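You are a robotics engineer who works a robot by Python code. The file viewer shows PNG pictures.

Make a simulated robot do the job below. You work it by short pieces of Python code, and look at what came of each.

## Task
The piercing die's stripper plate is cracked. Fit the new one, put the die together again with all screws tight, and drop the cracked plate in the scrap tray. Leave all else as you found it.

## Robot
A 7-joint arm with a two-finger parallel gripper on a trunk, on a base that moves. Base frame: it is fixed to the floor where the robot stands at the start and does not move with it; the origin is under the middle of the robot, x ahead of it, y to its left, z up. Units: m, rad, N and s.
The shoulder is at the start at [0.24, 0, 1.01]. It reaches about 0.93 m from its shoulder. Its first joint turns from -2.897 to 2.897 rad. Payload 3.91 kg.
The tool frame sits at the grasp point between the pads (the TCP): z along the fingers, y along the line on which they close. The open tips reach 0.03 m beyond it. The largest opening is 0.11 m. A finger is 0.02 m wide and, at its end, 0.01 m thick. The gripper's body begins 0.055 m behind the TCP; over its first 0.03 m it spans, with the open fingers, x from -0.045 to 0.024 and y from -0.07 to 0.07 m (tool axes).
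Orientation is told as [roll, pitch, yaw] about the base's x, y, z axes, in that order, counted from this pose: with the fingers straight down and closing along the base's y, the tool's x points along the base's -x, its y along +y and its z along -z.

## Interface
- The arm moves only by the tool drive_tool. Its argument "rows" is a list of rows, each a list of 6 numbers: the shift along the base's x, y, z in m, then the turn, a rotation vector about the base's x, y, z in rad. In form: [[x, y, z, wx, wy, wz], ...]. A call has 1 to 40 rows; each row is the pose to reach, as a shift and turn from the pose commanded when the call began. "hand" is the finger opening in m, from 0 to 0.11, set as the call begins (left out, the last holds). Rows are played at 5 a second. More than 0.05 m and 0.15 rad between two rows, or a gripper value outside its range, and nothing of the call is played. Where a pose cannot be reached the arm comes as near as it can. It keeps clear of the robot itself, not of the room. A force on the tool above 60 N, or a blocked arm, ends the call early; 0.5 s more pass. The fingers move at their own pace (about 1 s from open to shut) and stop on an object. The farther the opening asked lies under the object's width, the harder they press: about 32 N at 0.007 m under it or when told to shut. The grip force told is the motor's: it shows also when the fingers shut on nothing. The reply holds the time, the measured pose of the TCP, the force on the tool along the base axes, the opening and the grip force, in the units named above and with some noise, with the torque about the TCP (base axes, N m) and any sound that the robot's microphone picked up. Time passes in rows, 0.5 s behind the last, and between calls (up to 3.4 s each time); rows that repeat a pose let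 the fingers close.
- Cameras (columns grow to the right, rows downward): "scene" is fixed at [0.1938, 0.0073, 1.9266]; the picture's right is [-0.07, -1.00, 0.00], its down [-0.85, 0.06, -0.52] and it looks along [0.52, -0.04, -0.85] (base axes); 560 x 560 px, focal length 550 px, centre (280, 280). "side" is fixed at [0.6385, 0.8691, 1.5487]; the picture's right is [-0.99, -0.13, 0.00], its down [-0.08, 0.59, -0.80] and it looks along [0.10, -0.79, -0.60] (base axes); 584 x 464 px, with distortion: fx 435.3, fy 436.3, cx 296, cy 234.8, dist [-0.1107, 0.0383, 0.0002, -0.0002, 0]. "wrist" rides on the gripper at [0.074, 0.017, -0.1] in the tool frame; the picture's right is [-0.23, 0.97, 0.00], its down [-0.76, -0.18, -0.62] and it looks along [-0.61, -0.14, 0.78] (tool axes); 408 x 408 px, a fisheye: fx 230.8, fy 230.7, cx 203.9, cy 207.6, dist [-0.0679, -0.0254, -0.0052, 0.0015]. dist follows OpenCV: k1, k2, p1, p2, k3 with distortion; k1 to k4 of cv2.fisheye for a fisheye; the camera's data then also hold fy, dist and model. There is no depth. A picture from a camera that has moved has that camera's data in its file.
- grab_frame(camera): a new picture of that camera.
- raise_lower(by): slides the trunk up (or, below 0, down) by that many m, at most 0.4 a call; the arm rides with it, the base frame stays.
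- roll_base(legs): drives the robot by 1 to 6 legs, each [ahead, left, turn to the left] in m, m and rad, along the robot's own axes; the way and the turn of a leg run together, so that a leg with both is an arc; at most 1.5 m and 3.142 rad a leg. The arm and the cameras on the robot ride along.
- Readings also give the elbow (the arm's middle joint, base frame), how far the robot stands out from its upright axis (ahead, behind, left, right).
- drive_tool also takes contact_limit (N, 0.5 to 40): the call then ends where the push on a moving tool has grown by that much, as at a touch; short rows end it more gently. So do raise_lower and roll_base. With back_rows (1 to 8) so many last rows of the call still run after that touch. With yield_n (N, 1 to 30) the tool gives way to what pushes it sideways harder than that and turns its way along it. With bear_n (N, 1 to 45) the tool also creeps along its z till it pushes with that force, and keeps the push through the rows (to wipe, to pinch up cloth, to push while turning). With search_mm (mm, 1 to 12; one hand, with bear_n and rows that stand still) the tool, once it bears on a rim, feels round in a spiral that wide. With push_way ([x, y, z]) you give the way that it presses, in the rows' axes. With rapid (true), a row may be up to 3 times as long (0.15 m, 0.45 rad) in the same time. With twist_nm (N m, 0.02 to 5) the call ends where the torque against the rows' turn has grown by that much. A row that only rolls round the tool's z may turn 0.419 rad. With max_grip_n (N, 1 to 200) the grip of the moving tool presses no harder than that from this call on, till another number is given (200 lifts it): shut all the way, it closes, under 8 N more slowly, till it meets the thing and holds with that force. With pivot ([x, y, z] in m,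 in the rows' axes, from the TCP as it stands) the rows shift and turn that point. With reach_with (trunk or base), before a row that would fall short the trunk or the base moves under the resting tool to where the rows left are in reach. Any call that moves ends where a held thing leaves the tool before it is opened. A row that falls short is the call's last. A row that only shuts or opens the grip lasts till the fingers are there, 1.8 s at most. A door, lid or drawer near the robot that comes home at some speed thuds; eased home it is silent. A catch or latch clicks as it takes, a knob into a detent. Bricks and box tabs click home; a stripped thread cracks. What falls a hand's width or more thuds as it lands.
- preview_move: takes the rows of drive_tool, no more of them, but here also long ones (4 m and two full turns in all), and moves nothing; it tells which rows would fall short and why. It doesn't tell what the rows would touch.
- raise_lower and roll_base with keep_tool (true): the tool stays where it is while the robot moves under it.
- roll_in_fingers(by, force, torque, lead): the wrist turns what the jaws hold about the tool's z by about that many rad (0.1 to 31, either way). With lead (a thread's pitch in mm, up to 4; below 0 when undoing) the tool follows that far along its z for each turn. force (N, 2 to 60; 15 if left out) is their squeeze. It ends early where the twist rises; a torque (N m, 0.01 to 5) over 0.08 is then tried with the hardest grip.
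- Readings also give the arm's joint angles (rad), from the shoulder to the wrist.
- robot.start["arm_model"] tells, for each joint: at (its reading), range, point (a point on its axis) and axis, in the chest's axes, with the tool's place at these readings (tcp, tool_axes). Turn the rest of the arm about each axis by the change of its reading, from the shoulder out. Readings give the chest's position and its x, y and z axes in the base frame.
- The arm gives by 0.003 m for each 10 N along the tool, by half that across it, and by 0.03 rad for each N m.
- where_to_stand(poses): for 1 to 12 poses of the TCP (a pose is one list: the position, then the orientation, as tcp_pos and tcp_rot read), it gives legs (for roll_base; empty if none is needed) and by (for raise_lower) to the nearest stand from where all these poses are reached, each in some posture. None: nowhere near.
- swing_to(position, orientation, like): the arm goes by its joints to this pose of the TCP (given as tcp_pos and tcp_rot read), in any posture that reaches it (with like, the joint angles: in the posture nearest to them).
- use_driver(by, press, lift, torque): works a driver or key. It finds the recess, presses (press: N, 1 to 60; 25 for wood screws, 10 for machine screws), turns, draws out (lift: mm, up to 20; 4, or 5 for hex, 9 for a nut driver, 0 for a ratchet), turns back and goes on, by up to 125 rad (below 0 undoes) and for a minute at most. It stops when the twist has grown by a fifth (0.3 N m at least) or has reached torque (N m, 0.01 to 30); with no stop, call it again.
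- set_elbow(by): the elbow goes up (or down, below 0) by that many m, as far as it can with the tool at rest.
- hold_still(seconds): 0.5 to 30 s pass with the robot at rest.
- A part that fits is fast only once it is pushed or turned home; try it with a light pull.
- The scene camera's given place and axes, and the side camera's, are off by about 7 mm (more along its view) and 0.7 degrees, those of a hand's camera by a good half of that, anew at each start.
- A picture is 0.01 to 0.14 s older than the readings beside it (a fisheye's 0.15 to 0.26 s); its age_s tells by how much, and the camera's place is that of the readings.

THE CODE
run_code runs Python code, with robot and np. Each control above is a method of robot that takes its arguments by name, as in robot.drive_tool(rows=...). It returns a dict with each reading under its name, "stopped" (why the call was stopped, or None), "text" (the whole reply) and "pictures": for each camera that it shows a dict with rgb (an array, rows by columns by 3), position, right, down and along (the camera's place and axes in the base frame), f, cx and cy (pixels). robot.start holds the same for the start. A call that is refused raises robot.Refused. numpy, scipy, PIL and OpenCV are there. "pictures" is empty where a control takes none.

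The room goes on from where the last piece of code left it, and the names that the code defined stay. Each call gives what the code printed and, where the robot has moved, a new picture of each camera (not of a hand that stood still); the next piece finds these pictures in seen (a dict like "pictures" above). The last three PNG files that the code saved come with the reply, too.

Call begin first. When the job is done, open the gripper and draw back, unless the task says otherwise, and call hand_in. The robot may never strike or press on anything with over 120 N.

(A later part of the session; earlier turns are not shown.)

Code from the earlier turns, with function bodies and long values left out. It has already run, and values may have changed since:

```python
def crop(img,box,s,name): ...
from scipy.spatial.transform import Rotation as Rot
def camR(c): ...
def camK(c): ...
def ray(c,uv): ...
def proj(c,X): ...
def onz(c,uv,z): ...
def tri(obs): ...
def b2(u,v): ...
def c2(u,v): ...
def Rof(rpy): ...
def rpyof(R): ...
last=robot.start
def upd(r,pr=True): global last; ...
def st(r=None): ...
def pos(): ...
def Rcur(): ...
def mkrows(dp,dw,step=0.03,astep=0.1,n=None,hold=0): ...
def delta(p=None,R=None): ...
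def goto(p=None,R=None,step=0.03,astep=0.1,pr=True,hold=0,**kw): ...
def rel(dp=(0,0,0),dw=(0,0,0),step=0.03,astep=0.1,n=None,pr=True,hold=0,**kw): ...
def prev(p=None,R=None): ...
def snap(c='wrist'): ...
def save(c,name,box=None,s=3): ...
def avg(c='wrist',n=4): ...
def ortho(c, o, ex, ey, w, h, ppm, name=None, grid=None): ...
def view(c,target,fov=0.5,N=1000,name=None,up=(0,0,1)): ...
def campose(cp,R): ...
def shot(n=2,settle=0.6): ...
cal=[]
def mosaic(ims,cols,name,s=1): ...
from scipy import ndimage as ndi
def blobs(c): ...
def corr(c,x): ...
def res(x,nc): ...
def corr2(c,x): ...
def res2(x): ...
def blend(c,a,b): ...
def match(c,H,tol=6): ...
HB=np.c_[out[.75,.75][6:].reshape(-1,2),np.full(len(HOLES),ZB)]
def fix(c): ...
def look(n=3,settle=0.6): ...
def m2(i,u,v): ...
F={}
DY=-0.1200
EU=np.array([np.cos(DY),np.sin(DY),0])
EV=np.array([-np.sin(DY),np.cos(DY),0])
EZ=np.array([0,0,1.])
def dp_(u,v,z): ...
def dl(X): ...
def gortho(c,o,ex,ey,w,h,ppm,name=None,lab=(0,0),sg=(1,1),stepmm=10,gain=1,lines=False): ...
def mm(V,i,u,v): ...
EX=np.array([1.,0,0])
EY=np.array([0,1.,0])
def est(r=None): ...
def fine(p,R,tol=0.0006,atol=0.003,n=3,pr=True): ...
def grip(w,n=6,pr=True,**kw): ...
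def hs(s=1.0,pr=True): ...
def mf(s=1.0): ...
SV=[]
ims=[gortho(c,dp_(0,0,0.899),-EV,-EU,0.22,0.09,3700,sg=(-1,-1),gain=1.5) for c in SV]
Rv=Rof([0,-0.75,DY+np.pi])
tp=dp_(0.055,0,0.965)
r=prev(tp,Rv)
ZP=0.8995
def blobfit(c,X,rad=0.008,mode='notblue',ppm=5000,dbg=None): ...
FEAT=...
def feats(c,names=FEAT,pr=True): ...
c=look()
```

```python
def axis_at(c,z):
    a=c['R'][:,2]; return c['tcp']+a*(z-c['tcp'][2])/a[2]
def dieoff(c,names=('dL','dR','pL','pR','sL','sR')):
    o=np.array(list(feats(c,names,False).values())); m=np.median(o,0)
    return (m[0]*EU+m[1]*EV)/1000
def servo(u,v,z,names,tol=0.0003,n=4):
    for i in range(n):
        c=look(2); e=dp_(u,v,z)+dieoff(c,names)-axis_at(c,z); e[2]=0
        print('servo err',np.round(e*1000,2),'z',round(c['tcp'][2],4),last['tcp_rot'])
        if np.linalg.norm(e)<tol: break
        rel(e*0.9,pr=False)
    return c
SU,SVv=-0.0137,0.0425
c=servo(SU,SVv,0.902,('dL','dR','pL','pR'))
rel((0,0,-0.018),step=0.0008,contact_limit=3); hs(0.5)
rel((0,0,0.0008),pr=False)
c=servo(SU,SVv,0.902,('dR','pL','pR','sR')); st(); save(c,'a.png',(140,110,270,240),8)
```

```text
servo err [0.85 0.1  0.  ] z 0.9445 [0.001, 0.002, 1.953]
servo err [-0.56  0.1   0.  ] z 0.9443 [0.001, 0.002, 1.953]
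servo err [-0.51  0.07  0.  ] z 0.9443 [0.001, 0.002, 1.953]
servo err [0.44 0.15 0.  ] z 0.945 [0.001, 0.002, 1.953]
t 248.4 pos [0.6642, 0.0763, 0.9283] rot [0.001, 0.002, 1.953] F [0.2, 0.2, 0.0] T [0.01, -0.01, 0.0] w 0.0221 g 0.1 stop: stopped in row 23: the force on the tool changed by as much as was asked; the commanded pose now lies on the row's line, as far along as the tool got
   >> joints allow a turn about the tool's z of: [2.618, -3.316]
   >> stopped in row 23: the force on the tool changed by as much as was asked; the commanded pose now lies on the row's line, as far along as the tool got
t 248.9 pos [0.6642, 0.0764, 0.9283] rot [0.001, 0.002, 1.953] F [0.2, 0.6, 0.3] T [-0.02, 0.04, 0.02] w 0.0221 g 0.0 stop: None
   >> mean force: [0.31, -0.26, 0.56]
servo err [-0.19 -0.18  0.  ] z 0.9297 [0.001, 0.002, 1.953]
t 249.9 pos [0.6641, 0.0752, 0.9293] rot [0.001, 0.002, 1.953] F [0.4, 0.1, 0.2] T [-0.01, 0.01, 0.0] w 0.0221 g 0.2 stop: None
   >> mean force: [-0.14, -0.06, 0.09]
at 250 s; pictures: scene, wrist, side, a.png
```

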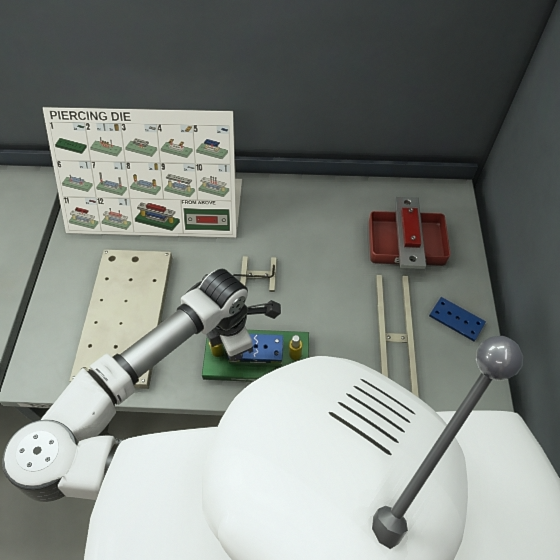

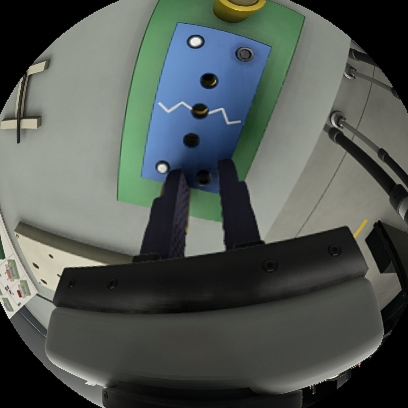

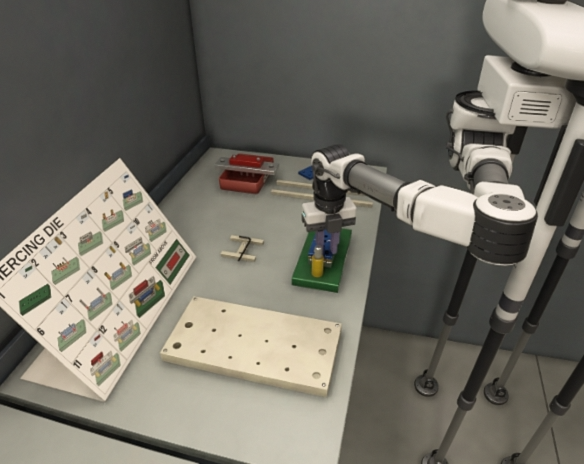

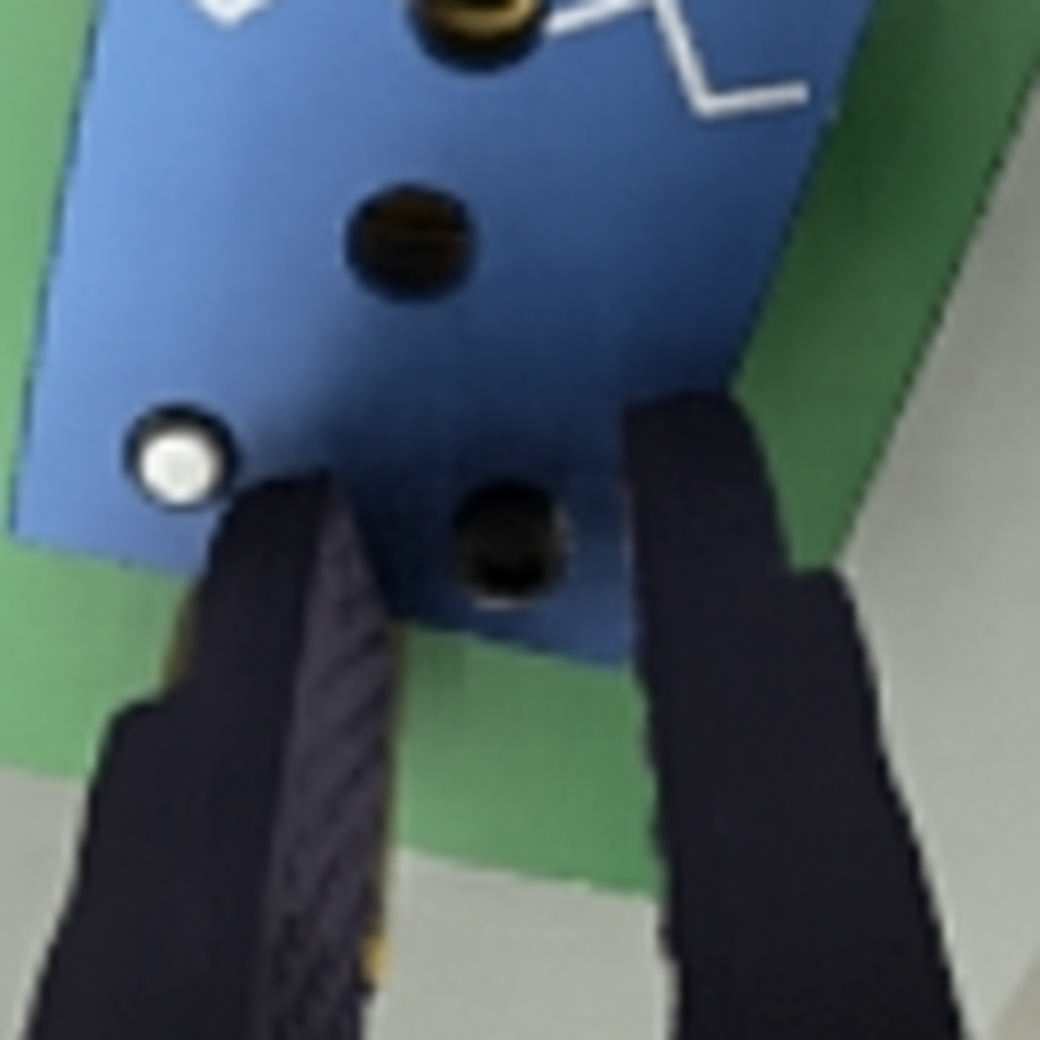

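```python
grip(0.0,6)
def tq(n=4):
    T=[];Fs=[]
    for i in range(n):
        r=hs(0.5,False); T.append(r['torque']); Fs.append(r['mean force'])
    return np.mean(T,0),np.mean(Fs,0)
print(tq())
for i in range(10):
    r=rel(dw=(0,0,0.025),pr=False); T,f=tq(3); print(r['tcp_rot'],r['torque'],T,f,r['width'],r['stopped'],[l for l in r['text'].split('\n') if 'sound' in l or 'hear' in l])
    if abs(T[2])>1: break
```

```text
t 251.7 pos [0.664, 0.076, 0.9296] rot [0.003, 0.002, 1.953] F [-2.9, -1.2, 0.3] T [0.0, 0.1, -0.01] w 0.0081 g 31.7 stop: None
   >> mean force: [-1.57, -0.74, 0.19]
   >> joints allow a turn about the tool's z of: [2.618, -3.316]
(array([-0.0025,  0.06  ,  0.0175]), array([-2.29 , -0.885,  0.085]))
[0.005, 0.0, 1.977] [0.0, 0.07, -0.05] [-0.0033  0.09    0.0433] [-3.55   -0.0967 -0.0467] 0.0081 None []
[0.005, 0.0, 1.995] [-0.04, 0.03, -0.03] [0.0033 0.0067 0.0033] [-0.3733 -0.09   -0.0133] 0.0081 None []
[0.004, 0.001, 2.02] [0.0, -0.02, -0.07] [-0.0067  0.0033  0.0367] [ 0.04    0.24   -0.0567] 0.0081 None []
[0.006, 0.001, 2.051] [0.0, 0.0, -0.03] [-0.0033  0.01    0.    ] [ 0.08   -0.0733  0.1467] 0.0081 None []
[0.004, 0.002, 2.07] [0.0, 0.04, -0.08] [ 0.01   -0.0033  0.02  ] [ 0.     -0.0367 -0.09  ] 0.0081 None []
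[0.004, 0.0, 2.103] [0.05, 0.0, -0.08] [-0.0067 -0.0133  0.01  ] [-0.2933 -0.0833  2.8967] 0.0081 None []
[0.005, 0.0, 2.123] [0.02, 0.0, -0.07] [0.0067 0.01   0.01  ] [0.09   0.1033 0.03  ] 0.0081 None []
[0.007, -0.001, 2.149] [0.0, 0.07, 0.0] [ 0.0267  0.0633 -0.0033] [-2.8033  0.21   -0.09  ] 0.0081 None []
[0.004, 0.005, 2.175] [-0.03, 0.04, -0.08] [-0.0833  0.     -0.0133] [-0.12   -2.7933 -0.1233] 0.0081 None []
[-0.003, -0.001, 2.2] [-0.02, -0.03, -0.09] [-0.0133 -0.0033 -0.0367] [ 0.2067 -0.2067  1.6967] 0.0078 None []
at 273 s; pictures: scene, wrist, side
```

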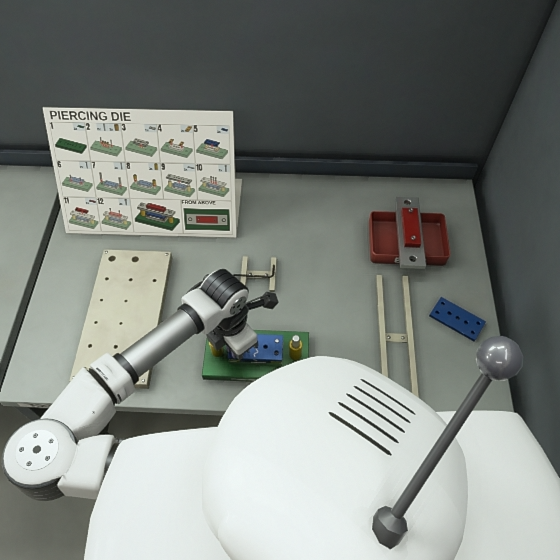

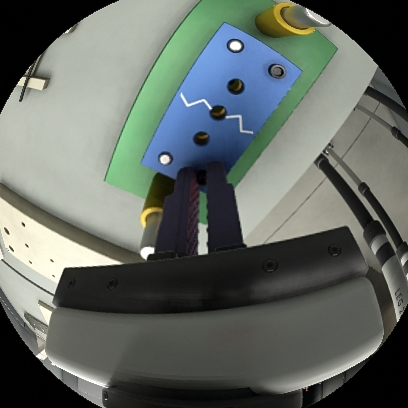

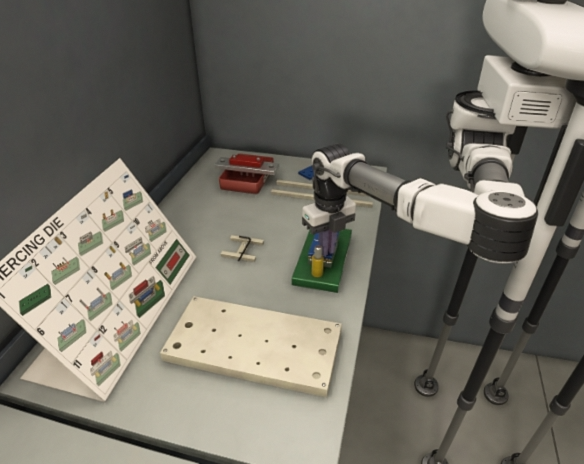

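```python
r=upd(robot.roll_in_fingers(by=-12.0,force=60,torque=0.6,lead=-0.8)); print(r['text'])
```

```text
t 322.8 pos [0.6631, 0.076, 0.9315] rot [0.0, -0.009, -1.524] F [0.1, -0.2, 0.5] T [-0.01, 0.02, -0.03] w 0.0149 g 0.1 stop: None
   >> mean force: [0.08, 0.08, -0.13]
   >> fingers rolled: -12.008
   >> strokes: 5
time_s: 322.8
tcp_pos: [0.6631, 0.076, 0.9315]
tcp_rot: [0.0, -0.009, -1.524]
contact_force: [0.1, -0.2, 0.5]
mean force: [0.08, 0.08, -0.13]
torque: [-0.01, 0.02, -0.03]
width: 0.0149
grip_force: 0.1
joint angles: [-1.548, 1.525, 1.539, 2.375, 1.573, 1.616, -2.442]
elbow: [0.3928, 0.317, 1.1194]
trunk travel left (down, up): [-0.648, 0.035]
robot x, y, heading: [0.1108, -0.0394, 0.003]
stands out: [0.61, 0.34, 0.427, 0.34]
chest position: [0.2501, -0.0401, 1.1338]
chest axes: [[1.0, 0.0006, 0.0], [-0.0006, 1.0, 0.0], [0.0, 0.0, 1.0]]
fingers rolled: -12.008
strokes: 5
at 323 s; pictures: scene, wrist, side
```

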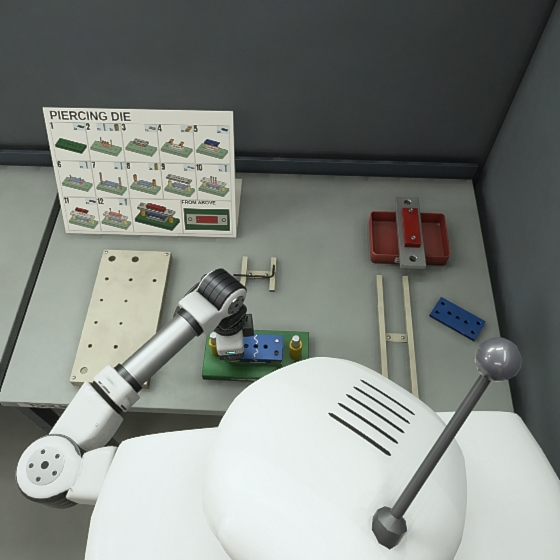

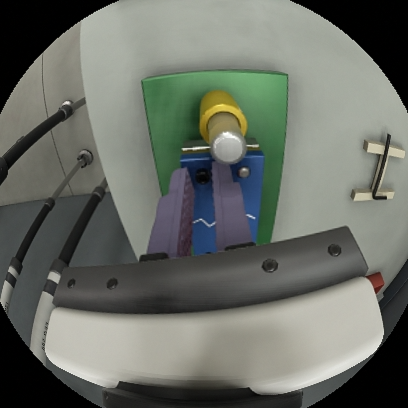

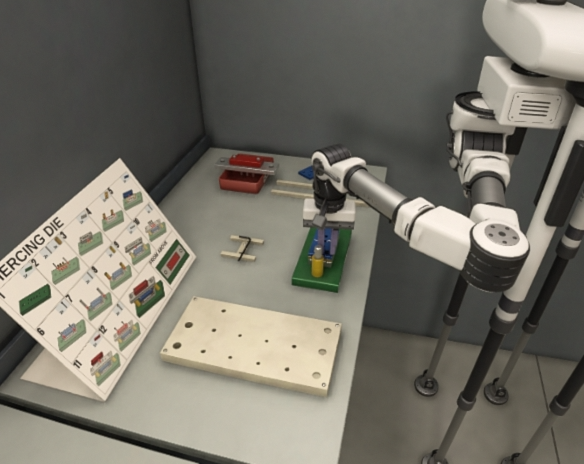

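```python
def yawnow():
    # unwrapped yaw in [-0.9,5.4]
    y=last['tcp_rot'][2]; return y if y>-0.9 else y+2*np.pi
def turnto(yaw,p=None,**kw):
    y=yawnow()
    while abs(yaw-y)>2.6:
        y+=np.sign(yaw-y)*2.4; goto(None,[0,0,y],astep=0.14,pr=False)
    return goto(p,[0,0,yaw],astep=0.14,pr=False,**kw)
def oblique(name='a.png'):
    p=pos(); goto([p[0],p[1],max(p[2],1.02)],step=0.015,pr=False)
    turnto(DY+np.pi,dp_(0.04,0,1.02),hand=0.11)
    goto(dp_(0.055,0,0.965),Rof([0,-0.75,DY+np.pi]),pr=False); c=look(6)
    im=gortho(c,dp_(-0.014,0,0.905),EV,-EZ,0.14,0.06,10000,name,lab=(0,0.905),sg=(1,-1),gain=1.6,stepmm=5)
    goto(dp_(0.04,0,1.02),[0,0,DY+np.pi],pr=False)
    return c
c=oblique()
```

```text
at 332 s; pictures: scene, wrist, side, a.png
```

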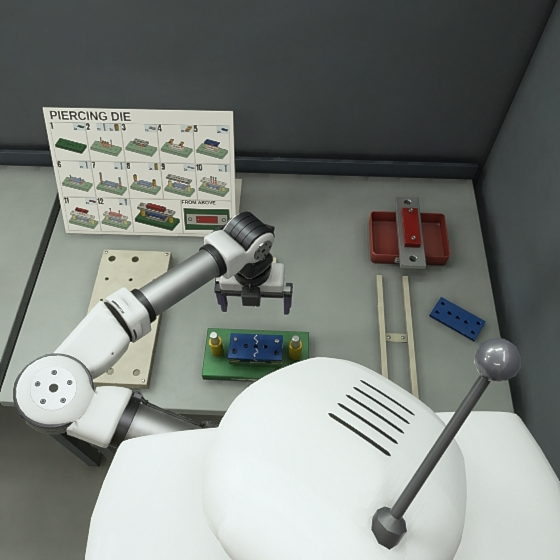

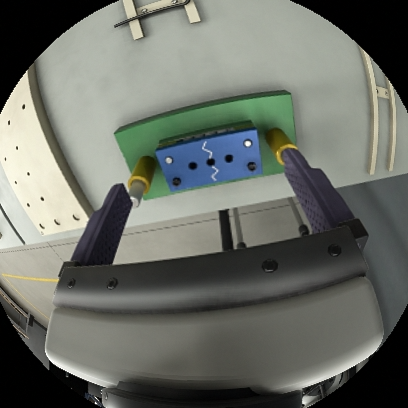

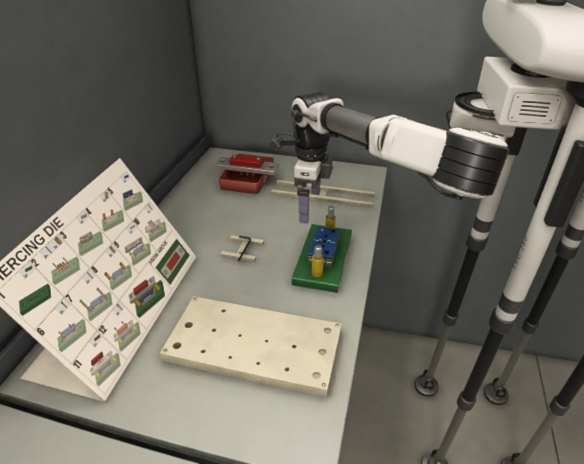

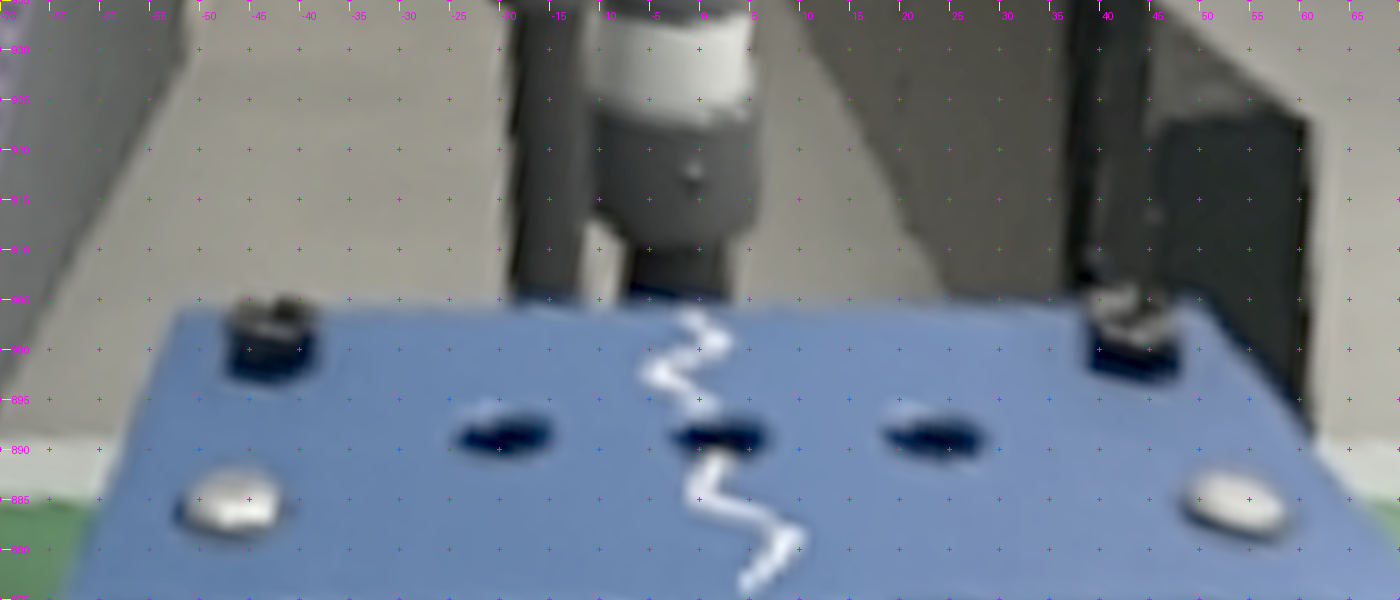

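```python
def onscrew(side,yaw,ztip=0.8998,names=None):
    v=0.0425*side
    p=pos()
    if p[2]<0.99: goto([p[0],p[1],1.0],step=0.015,pr=False)
    turnto(yaw,dp_(SU,v,1.0),hand=0.02)
    goto(dp_(SU,v,0.945),[0,0,yaw],step=0.012,contact_limit=5,pr=False)
    if names is None: names=('dR','pL','pR') if side>0 else ('dL','pL','pR')
    servo(SU,v,0.902,names,tol=0.0005,n=3)
    rel((0,0,-0.019),step=0.0012,contact_limit=3,pr=False); hs(0.5,False); print('touch',last['tcp_pos'])
    rel((0,0,0.0008),pr=False)
    return servo(SU,v,0.902,names,tol=0.0004,n=3)
c=onscrew(-1,DY+1.5*np.pi-0.5)
grip(0.0,6)
for lim in (0.06,0.1,0.15,0.2):
    r=upd(robot.drive_tool(rows=mkrows((0,0,0),(0,0,0.3),n=6),twist_nm=lim),False); print(lim,r['tcp_rot'],r['torque'],r['contact_force'],r['width'],r['stopped'])
```

```text
servo err [2.44 0.69 0.  ] z 0.9447 [0.001, 0.002, -2.194]
servo err [-0.02  0.33  0.  ] z 0.9449 [0.001, 0.002, -2.194]
touch [0.6533, -0.0095, 0.9277]
servo err [-0.44 -0.33  0.  ] z 0.9302 [0.001, 0.002, -2.194]
servo err [-0.42 -0.3   0.  ] z 0.9302 [0.001, 0.002, -2.194]
servo err [0.91 0.64 0.  ] z 0.9291 [0.001, 0.002, -2.194]
t 348.8 pos [0.6535, -0.0103, 0.9304] rot [-0.003, 0.004, -2.186] F [-2.3, 1.5, -0.1] T [0.0, 0.04, 0.01] w 0.0081 g 31.7 stop: None
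   >> mean force: [-1.73, 0.99, 0.31]
   >> joints allow a turn about the tool's z of: [5.061, -0.873]
0.06 [-0.007, 0.0, -2.167] [0.03, 0.02, 0.0] [0.4, 1.3, 0.3] 0.0081 stopped in row 3: the torque grew by the amount asked; the commanded pose is now the measured one
0.1 [-0.005, 0.001, -1.899] [0.02, 0.02, -0.01] [-0.1, 0.1, 0.2] 0.0083 stopped in row 6: the torque grew by the amount asked; the commanded pose is now the measured one
0.15 [-0.004, -0.003, -1.61] [0.03, -0.03, -0.1] [-0.5, -1.0, 0.2] 0.0088 None
0.2 [-0.006, 0.006, -1.3] [0.03, 0.03, -0.02] [-3.2, 1.7, -0.5] 0.0088 None
at 356 s; pictures: scene, wrist, side
```

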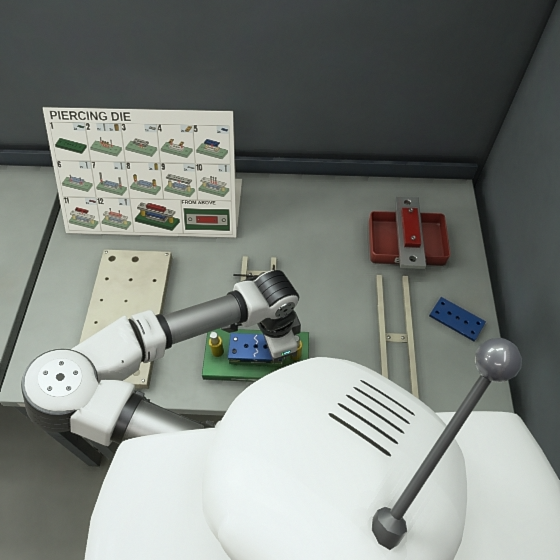

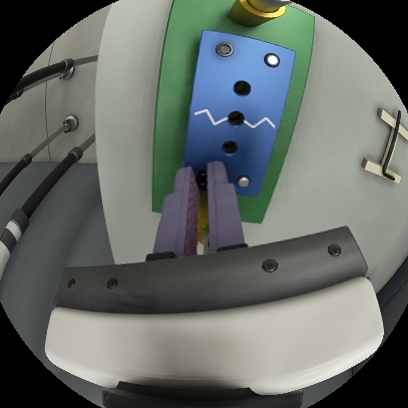

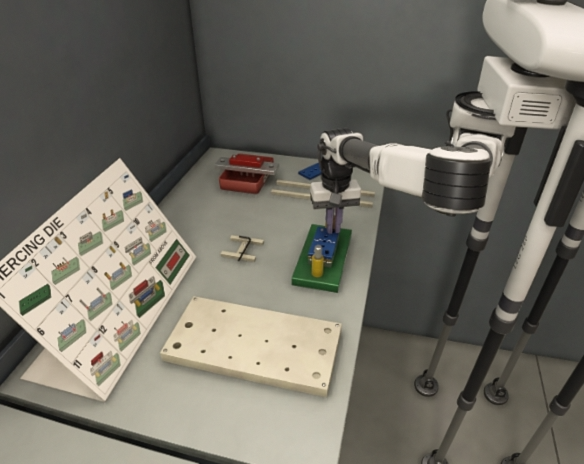

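```python
r=upd(robot.roll_in_fingers(by=-19.0,force=60,torque=0.6,lead=-0.5))
c=oblique()
```

```text
t 423.1 pos [0.6531, -0.0084, 0.9312] rot [0.0, -0.008, 0.835] F [-0.4, 0.0, 0.2] T [0.03, 0.0, 0.03] w 0.0165 g 0.0 stop: None
   >> mean force: [0.05, 0.16, -0.2]
   >> fingers rolled: -11.554
   >> strokes: 5
at 433 s; pictures: scene, wrist, side, a.png
```

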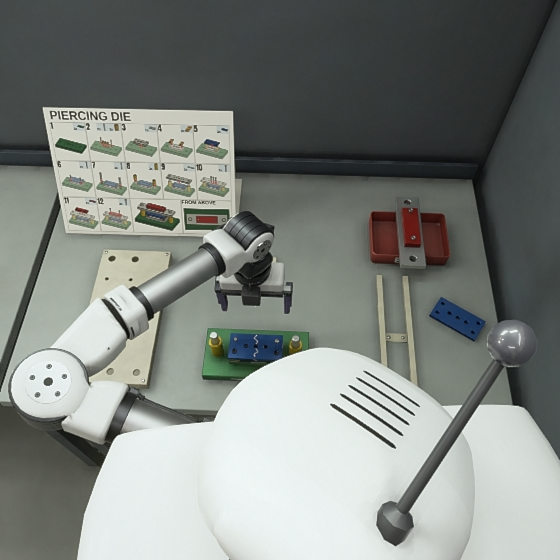

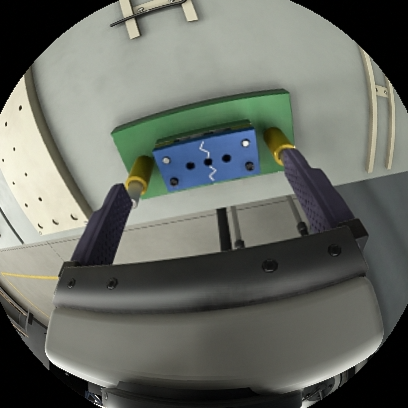

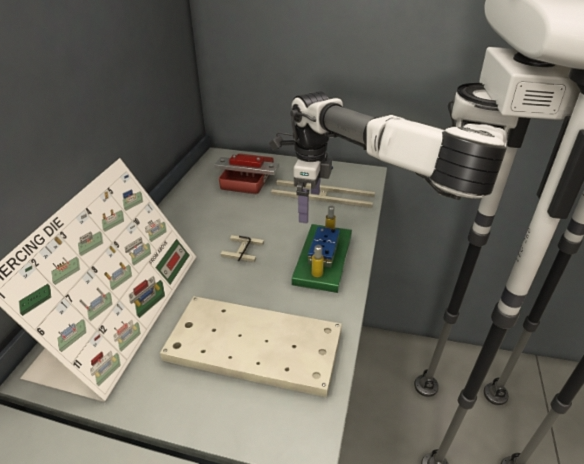

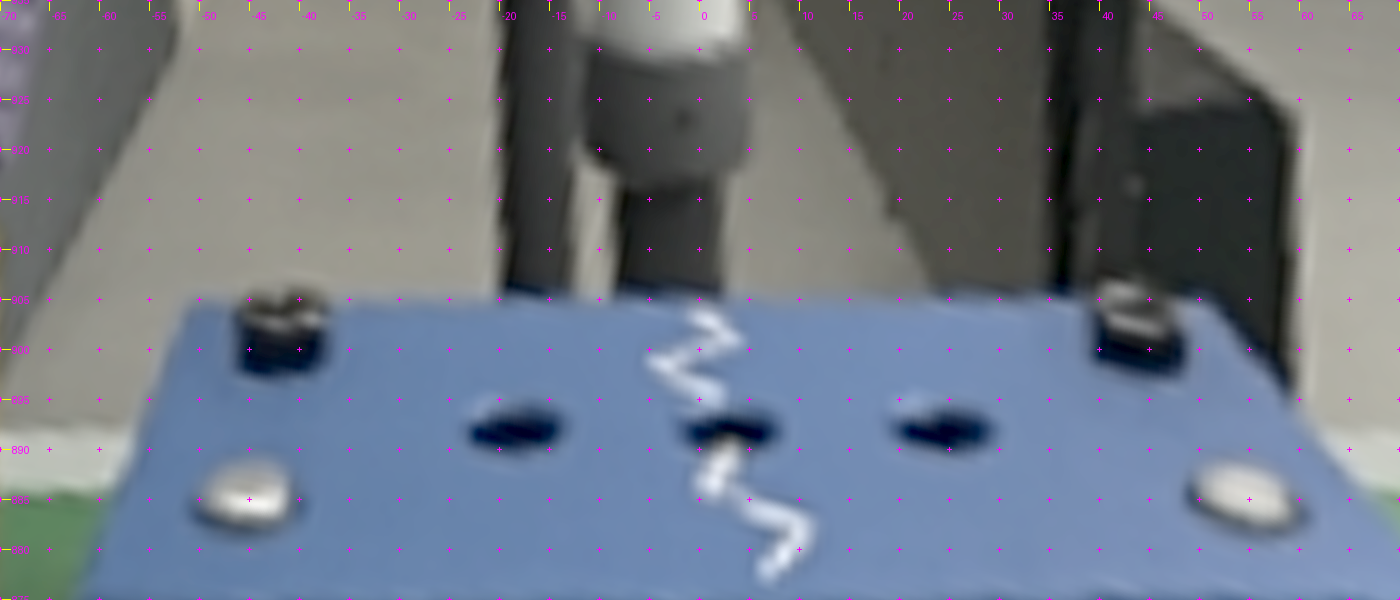

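```python
for j,h in enumerate(HB):
    ds=[]
    for c in (cal[3],cal[1],cal[9],cal[6]):
        cc=fix(c); uv=proj(cc,h)
        if 20<uv[0]<388 and 20<uv[1]<175:
            X,d=blobfit(cc,h,0.011 if j>8 else 0.008,'dark'); ds.append(round(d*1000,1))
    print(j,h,ds)
KYAW=-0.137
KU=np.array([np.cos(KYAW),np.sin(KYAW),0]);KVv=np.array([-np.sin(KYAW),np.cos(KYAW),0])
AL=np.radians(50)
def Rkey(al=AL): return Rot.from_rotvec(KU*al).as_matrix()@Rof([0,0,KYAW+1.5*np.pi])
KG=np.array([0.8708,0.020,0.854])
turnto(KYAW+1.5*np.pi,[0.86,0.0,1.0],hand=0.03)
Rk=Rkey(); tp=KG-Rk[:,2]*0.025
r=prev(tp+[0,0,0.05],Rk)
print(last['joint angles'],last['elbow'])
```

```text
0 [0.7082 0.3297 0.8657] [np.float64(9.0), np.float64(8.8), np.float64(8.7)]
1 [0.7149 0.3839 0.8657] [np.float64(11.2), np.float64(9.1), np.float64(8.8)]
2 [0.7634 0.3232 0.8657] [np.float64(7.1), np.float64(7.3), np.float64(7.1), np.float64(7.0)]
3 [0.77   0.3774 0.8657] [np.float64(7.2), np.float64(7.0), np.float64(7.0)]
4 [0.8187 0.3166 0.8657] [np.float64(6.9), np.float64(6.9), np.float64(7.0), np.float64(7.1)]
5 [0.8252 0.3707 0.8657] [np.float64(7.0), np.float64(7.2), np.float64(7.0)]
6 [0.8673 0.2559 0.8657] [np.float64(8.9), np.float64(11.4), np.float64(8.9)]
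7 [0.8739 0.31   0.8657] [np.float64(8.8), np.float64(8.9), np.float64(8.8)]
8 [0.8805 0.3641 0.8657] [np.float64(9.1), np.float64(9.0)]
9 [0.9288 0.3035 0.8657] [np.float64(16.7), np.float64(16.7)]
10 [0.9352 0.3574 0.8657] [np.float64(16.7)]
every row is in reach
[-0.951, 1.892, 1.7, 1.751, 1.267, 1.398, -2.189] [0.575, 0.2178, 1.2585]
at 436 s; pictures: scene, wrist, side
```

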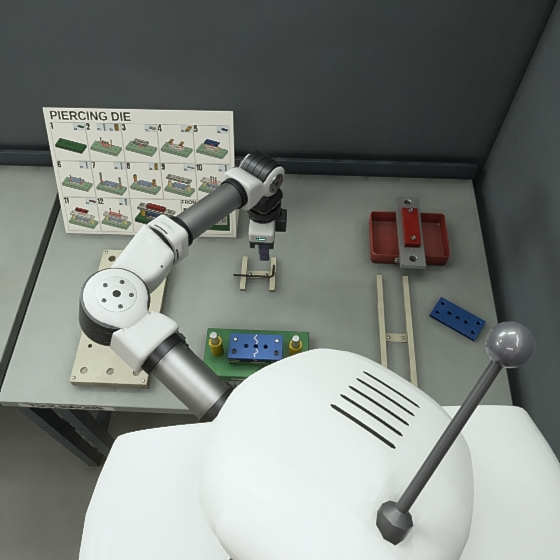

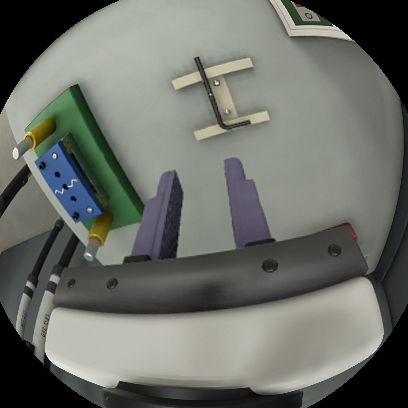

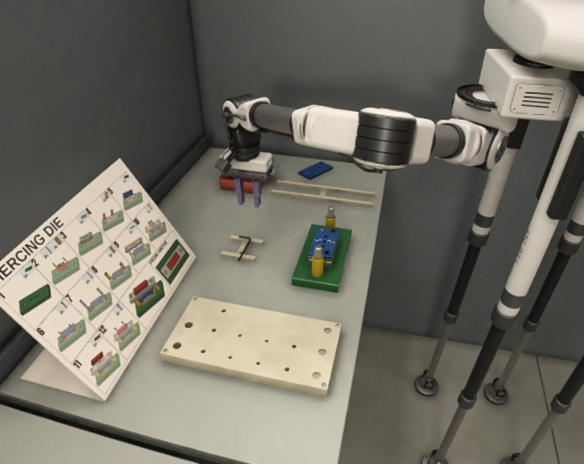

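```python
tp=KG-Rk[:,2]*0.026
goto(tp+[0,0,0.05],Rk,step=0.02,hand=0.016)
goto(tp+[0,0,0.022],Rk,step=0.01,contact_limit=4)
c=look(4); print(last['joint angles'],last['elbow'])
gortho(c,[0.875,0.035,0.854],-EY,-EX,0.13,0.07,10000,'a.png',lab=(0.035,0.875),sg=(-1,-1),stepmm=5,gain=1.3); save(c,'b.png')
print(c['tcp']+c['R'][:,2]*0.026)
```

```text
t 438.0 pos [0.869, -0.0003, 0.9206] rot [0.009, 0.88, -1.71] F [0.3, 0.3, 0.3] T [-0.02, -0.02, 0.0] w 0.0166 g 0.0 stop: None
   >> joints allow a turn about the tool's z of: [5.585, -0.349]
t 439.6 pos [0.8667, -0.0008, 0.893] rot [-0.006, 0.868, -1.711] F [0.1, -0.6, 0.0] T [-0.02, 0.01, 0.01] w 0.0166 g 0.1 stop: None
   >> joints allow a turn about the tool's z of: [5.585, -0.349]
[-0.466, 1.843, 2.176, 1.714, 1.799, 1.705, -2.644] [0.6785, 0.0911, 1.2313]
[0.8693 0.0193 0.8765]
at 440 s; pictures: scene, wrist, side, a.png, b.png
```

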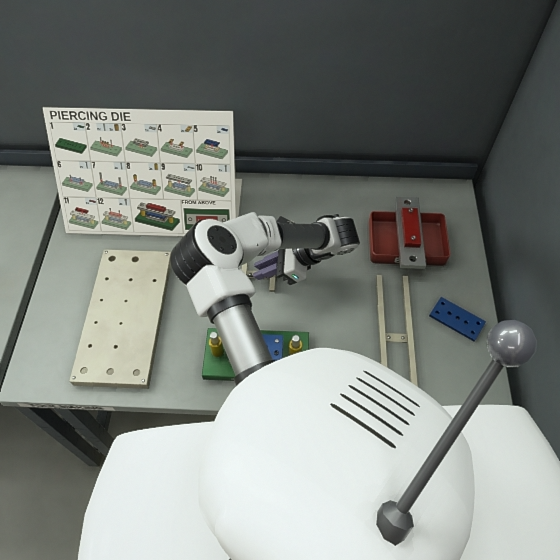

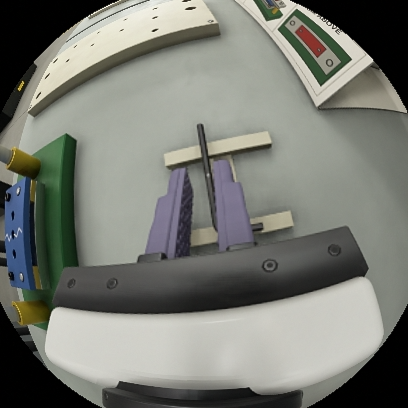

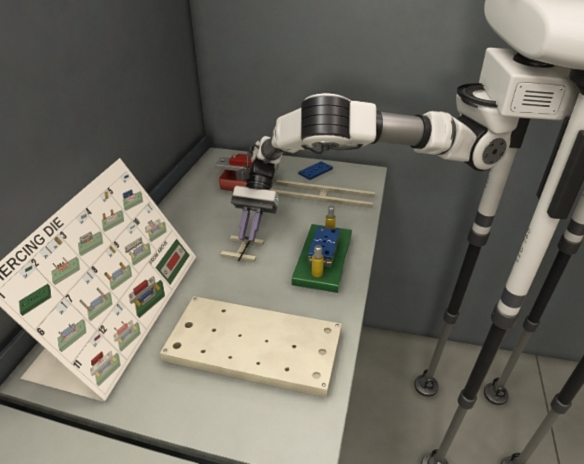

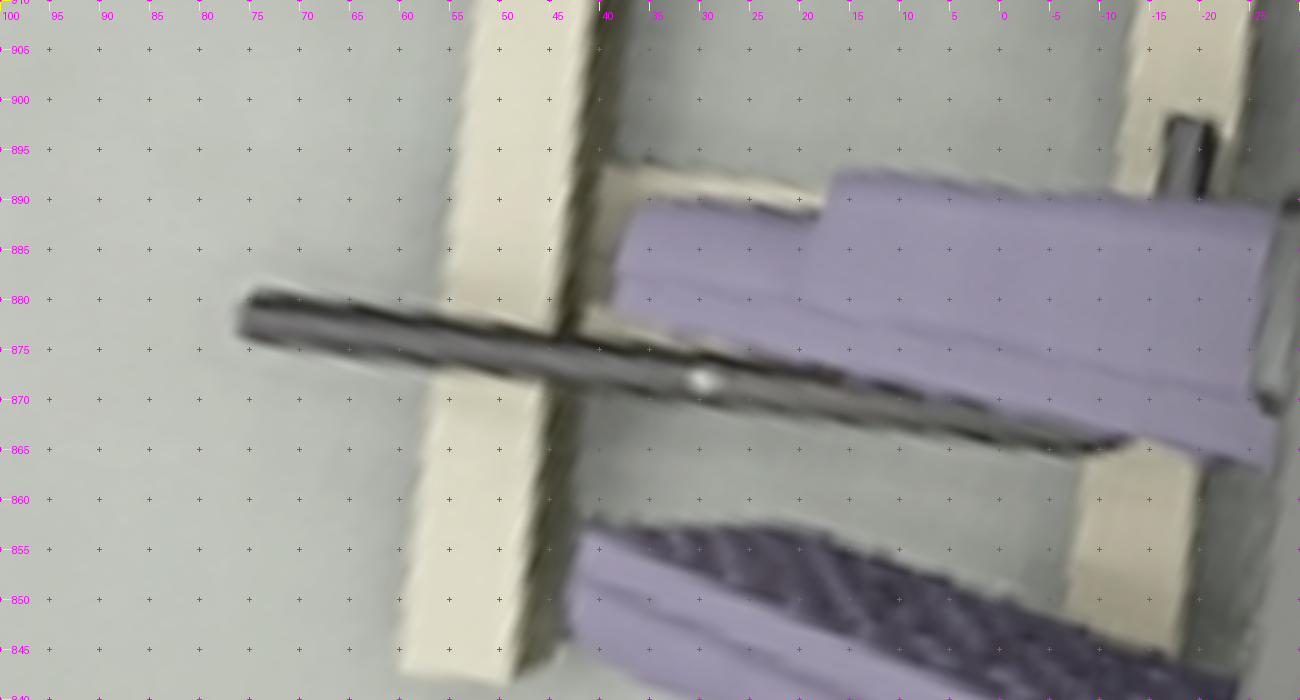

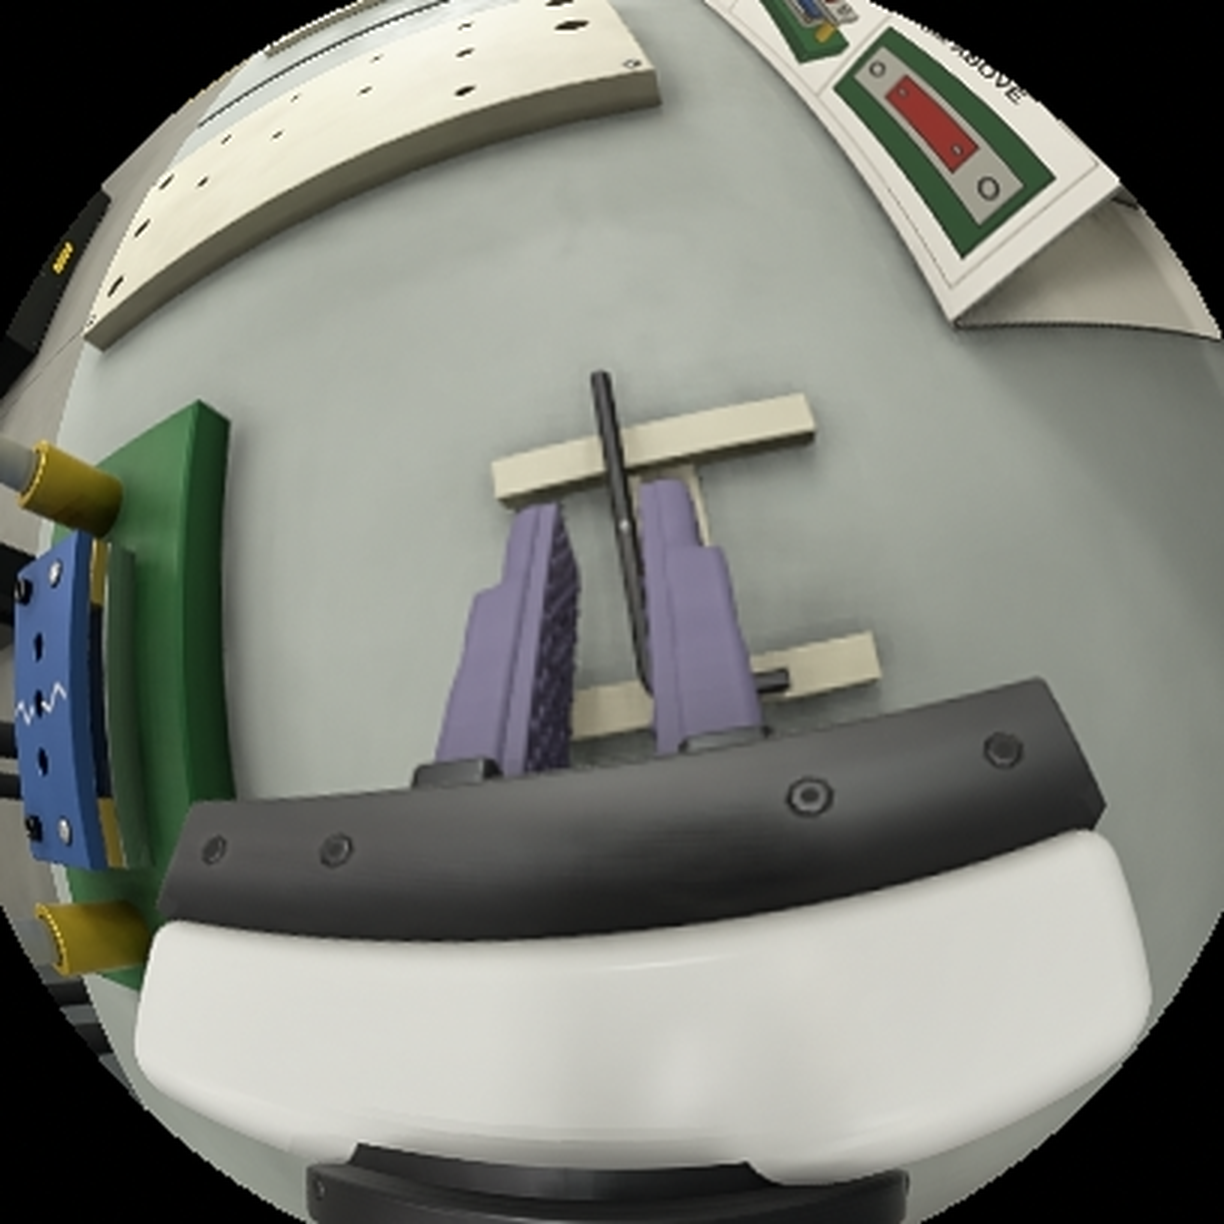

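```python
rel((0.0014,0.0005,-0.014),step=0.003,contact_limit=3)
rel((0,0,-0.014),step=0.0008,contact_limit=2.5); hs(0.5,False)
print(pos()+Rcur()[:,2]*0.026)
rel((0,0,0.0008),pr=False)
c=look(3); ckey0=c; print(c['tcp']+c['R'][:,2]*0.026)
gortho(c,[0.875,0.035,0.854],-EY,-EX,0.13,0.07,10000,'a.png',lab=(0.035,0.875),sg=(-1,-1),stepmm=5,gain=1.3)
```

```text
t 441.6 pos [0.8689, 0.0011, 0.8797] rot [-0.006, 0.87, -1.71] F [-0.7, -0.2, 0.1] T [0.03, -0.04, 0.03] w 0.0166 g 0.0 stop: None
   >> joints allow a turn about the tool's z of: [5.585, -0.349]
t 445.3 pos [0.8702, 0.0005, 0.8698] rot [-0.007, 0.868, -1.71] F [-0.4, 1.2, 0.0] T [0.02, 0.02, -0.05] w 0.0166 g 0.1 stop: stopped in row 16: the force on the tool changed by as much as was asked; the commanded pose now lies on the row's line, as far along as the tool got
   >> joints allow a turn about the tool's z of: [5.585, -0.524]
   >> stopped in row 16: the force on the tool changed by as much as was asked; the commanded pose now lies on the row's line, as far along as the tool got
[0.8728 0.0202 0.853 ]
[0.872  0.0205 0.8548]
at 447 s; pictures: scene, wrist, side, a.png
```

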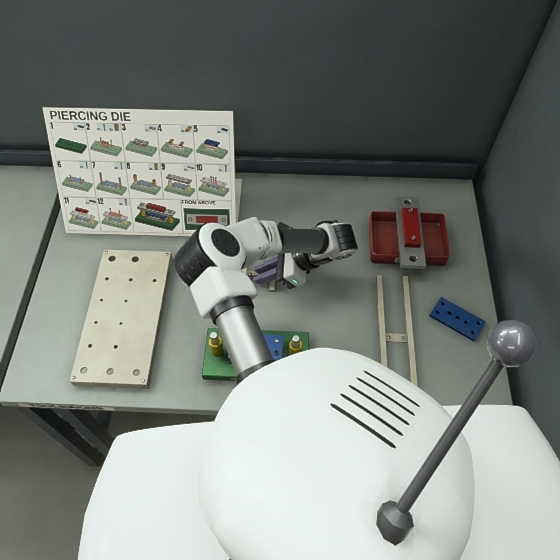

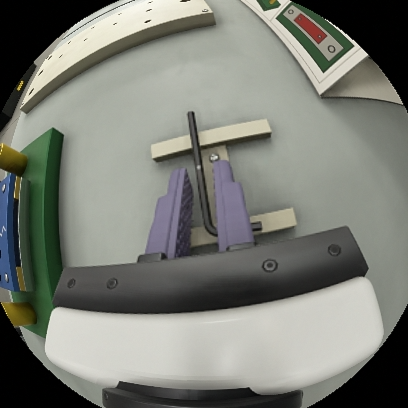

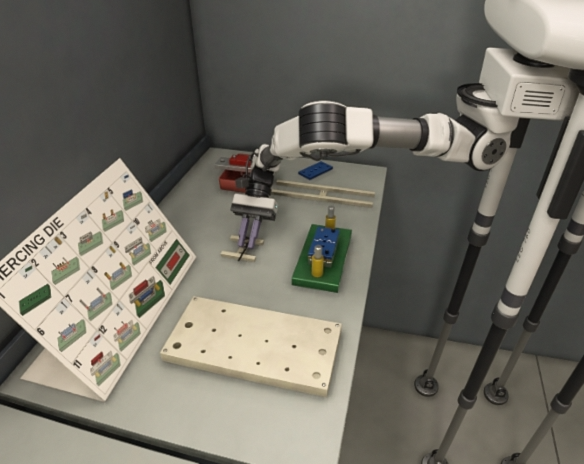

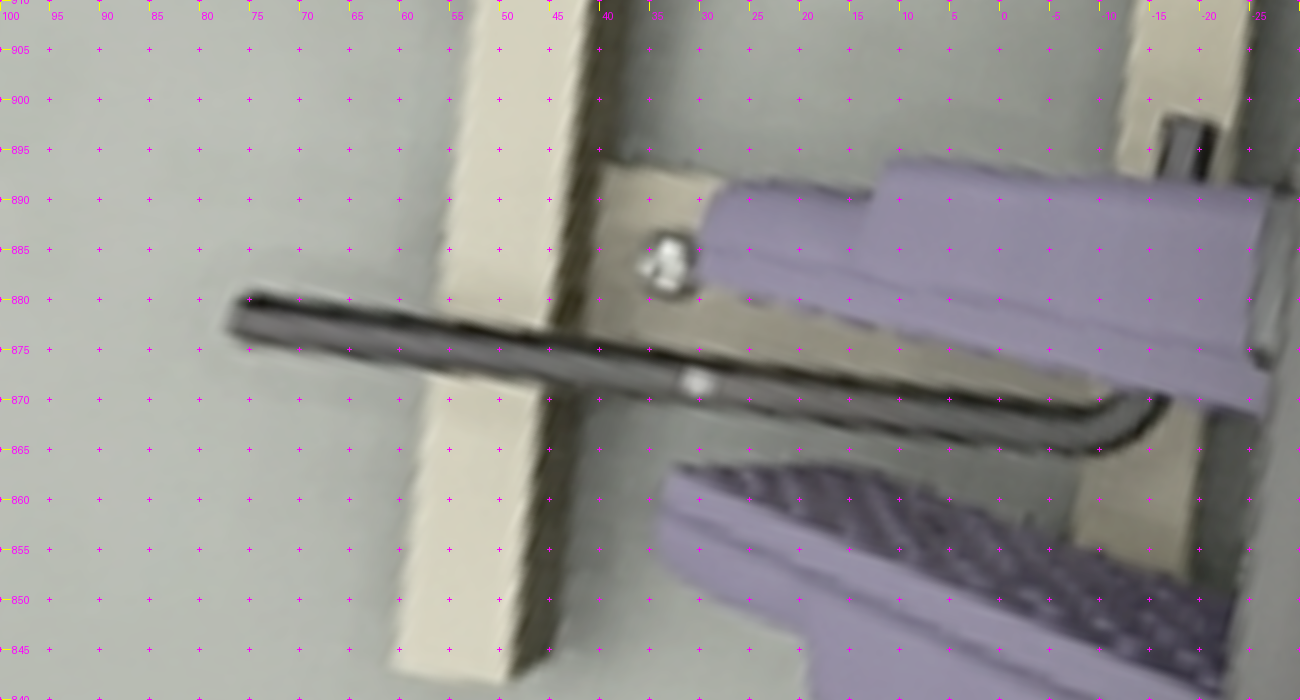

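```python
rel(-KU*0.0011,pr=False)
grip(0.0,8,max_grip_n=6)
c1=look(2)
grip(0.0,6,max_grip_n=200)
c2=look(2); PKEY=c2['tcp'].copy(); RKEY=Rcur().copy(); ckey_rest=c2
rel((0,0,0.015),step=0.003)
c3=look(3)
mosaic([x['rgb'][90:270,120:300] for x in (c1,c2,c3)],3,'a.png',3)
```

```text
t 450.5 pos [0.8703, 0.0013, 0.8709] rot [-0.007, 0.87, -1.711] F [0.3, 0.4, 0.6] T [0.0, -0.03, 0.03] w 0.0055 g 7.8 stop: None
   >> mean force: [0.15, 0.03, -0.1]
   >> joints allow a turn about the tool's z of: [5.585, -0.349]
t 452.4 pos [0.8703, 0.0013, 0.8709] rot [-0.007, 0.87, -1.711] F [0.2, 0.7, 0.2] T [0.01, -0.03, 0.02] w 0.0049 g 32.1 stop: None
   >> mean force: [-0.01, 0.3, -0.08]
   >> joints allow a turn about the tool's z of: [5.585, -0.349]
t 454.4 pos [0.8692, 0.0017, 0.8844] rot [-0.007, 0.87, -1.711] F [0.2, -0.5, 0.8] T [0.01, 0.01, 0.02] w 0.0049 g 32.2 stop: None
   >> joints allow a turn about the tool's z of: [5.585, -0.349]
at 455 s; pictures: scene, wrist, side, a.png
```

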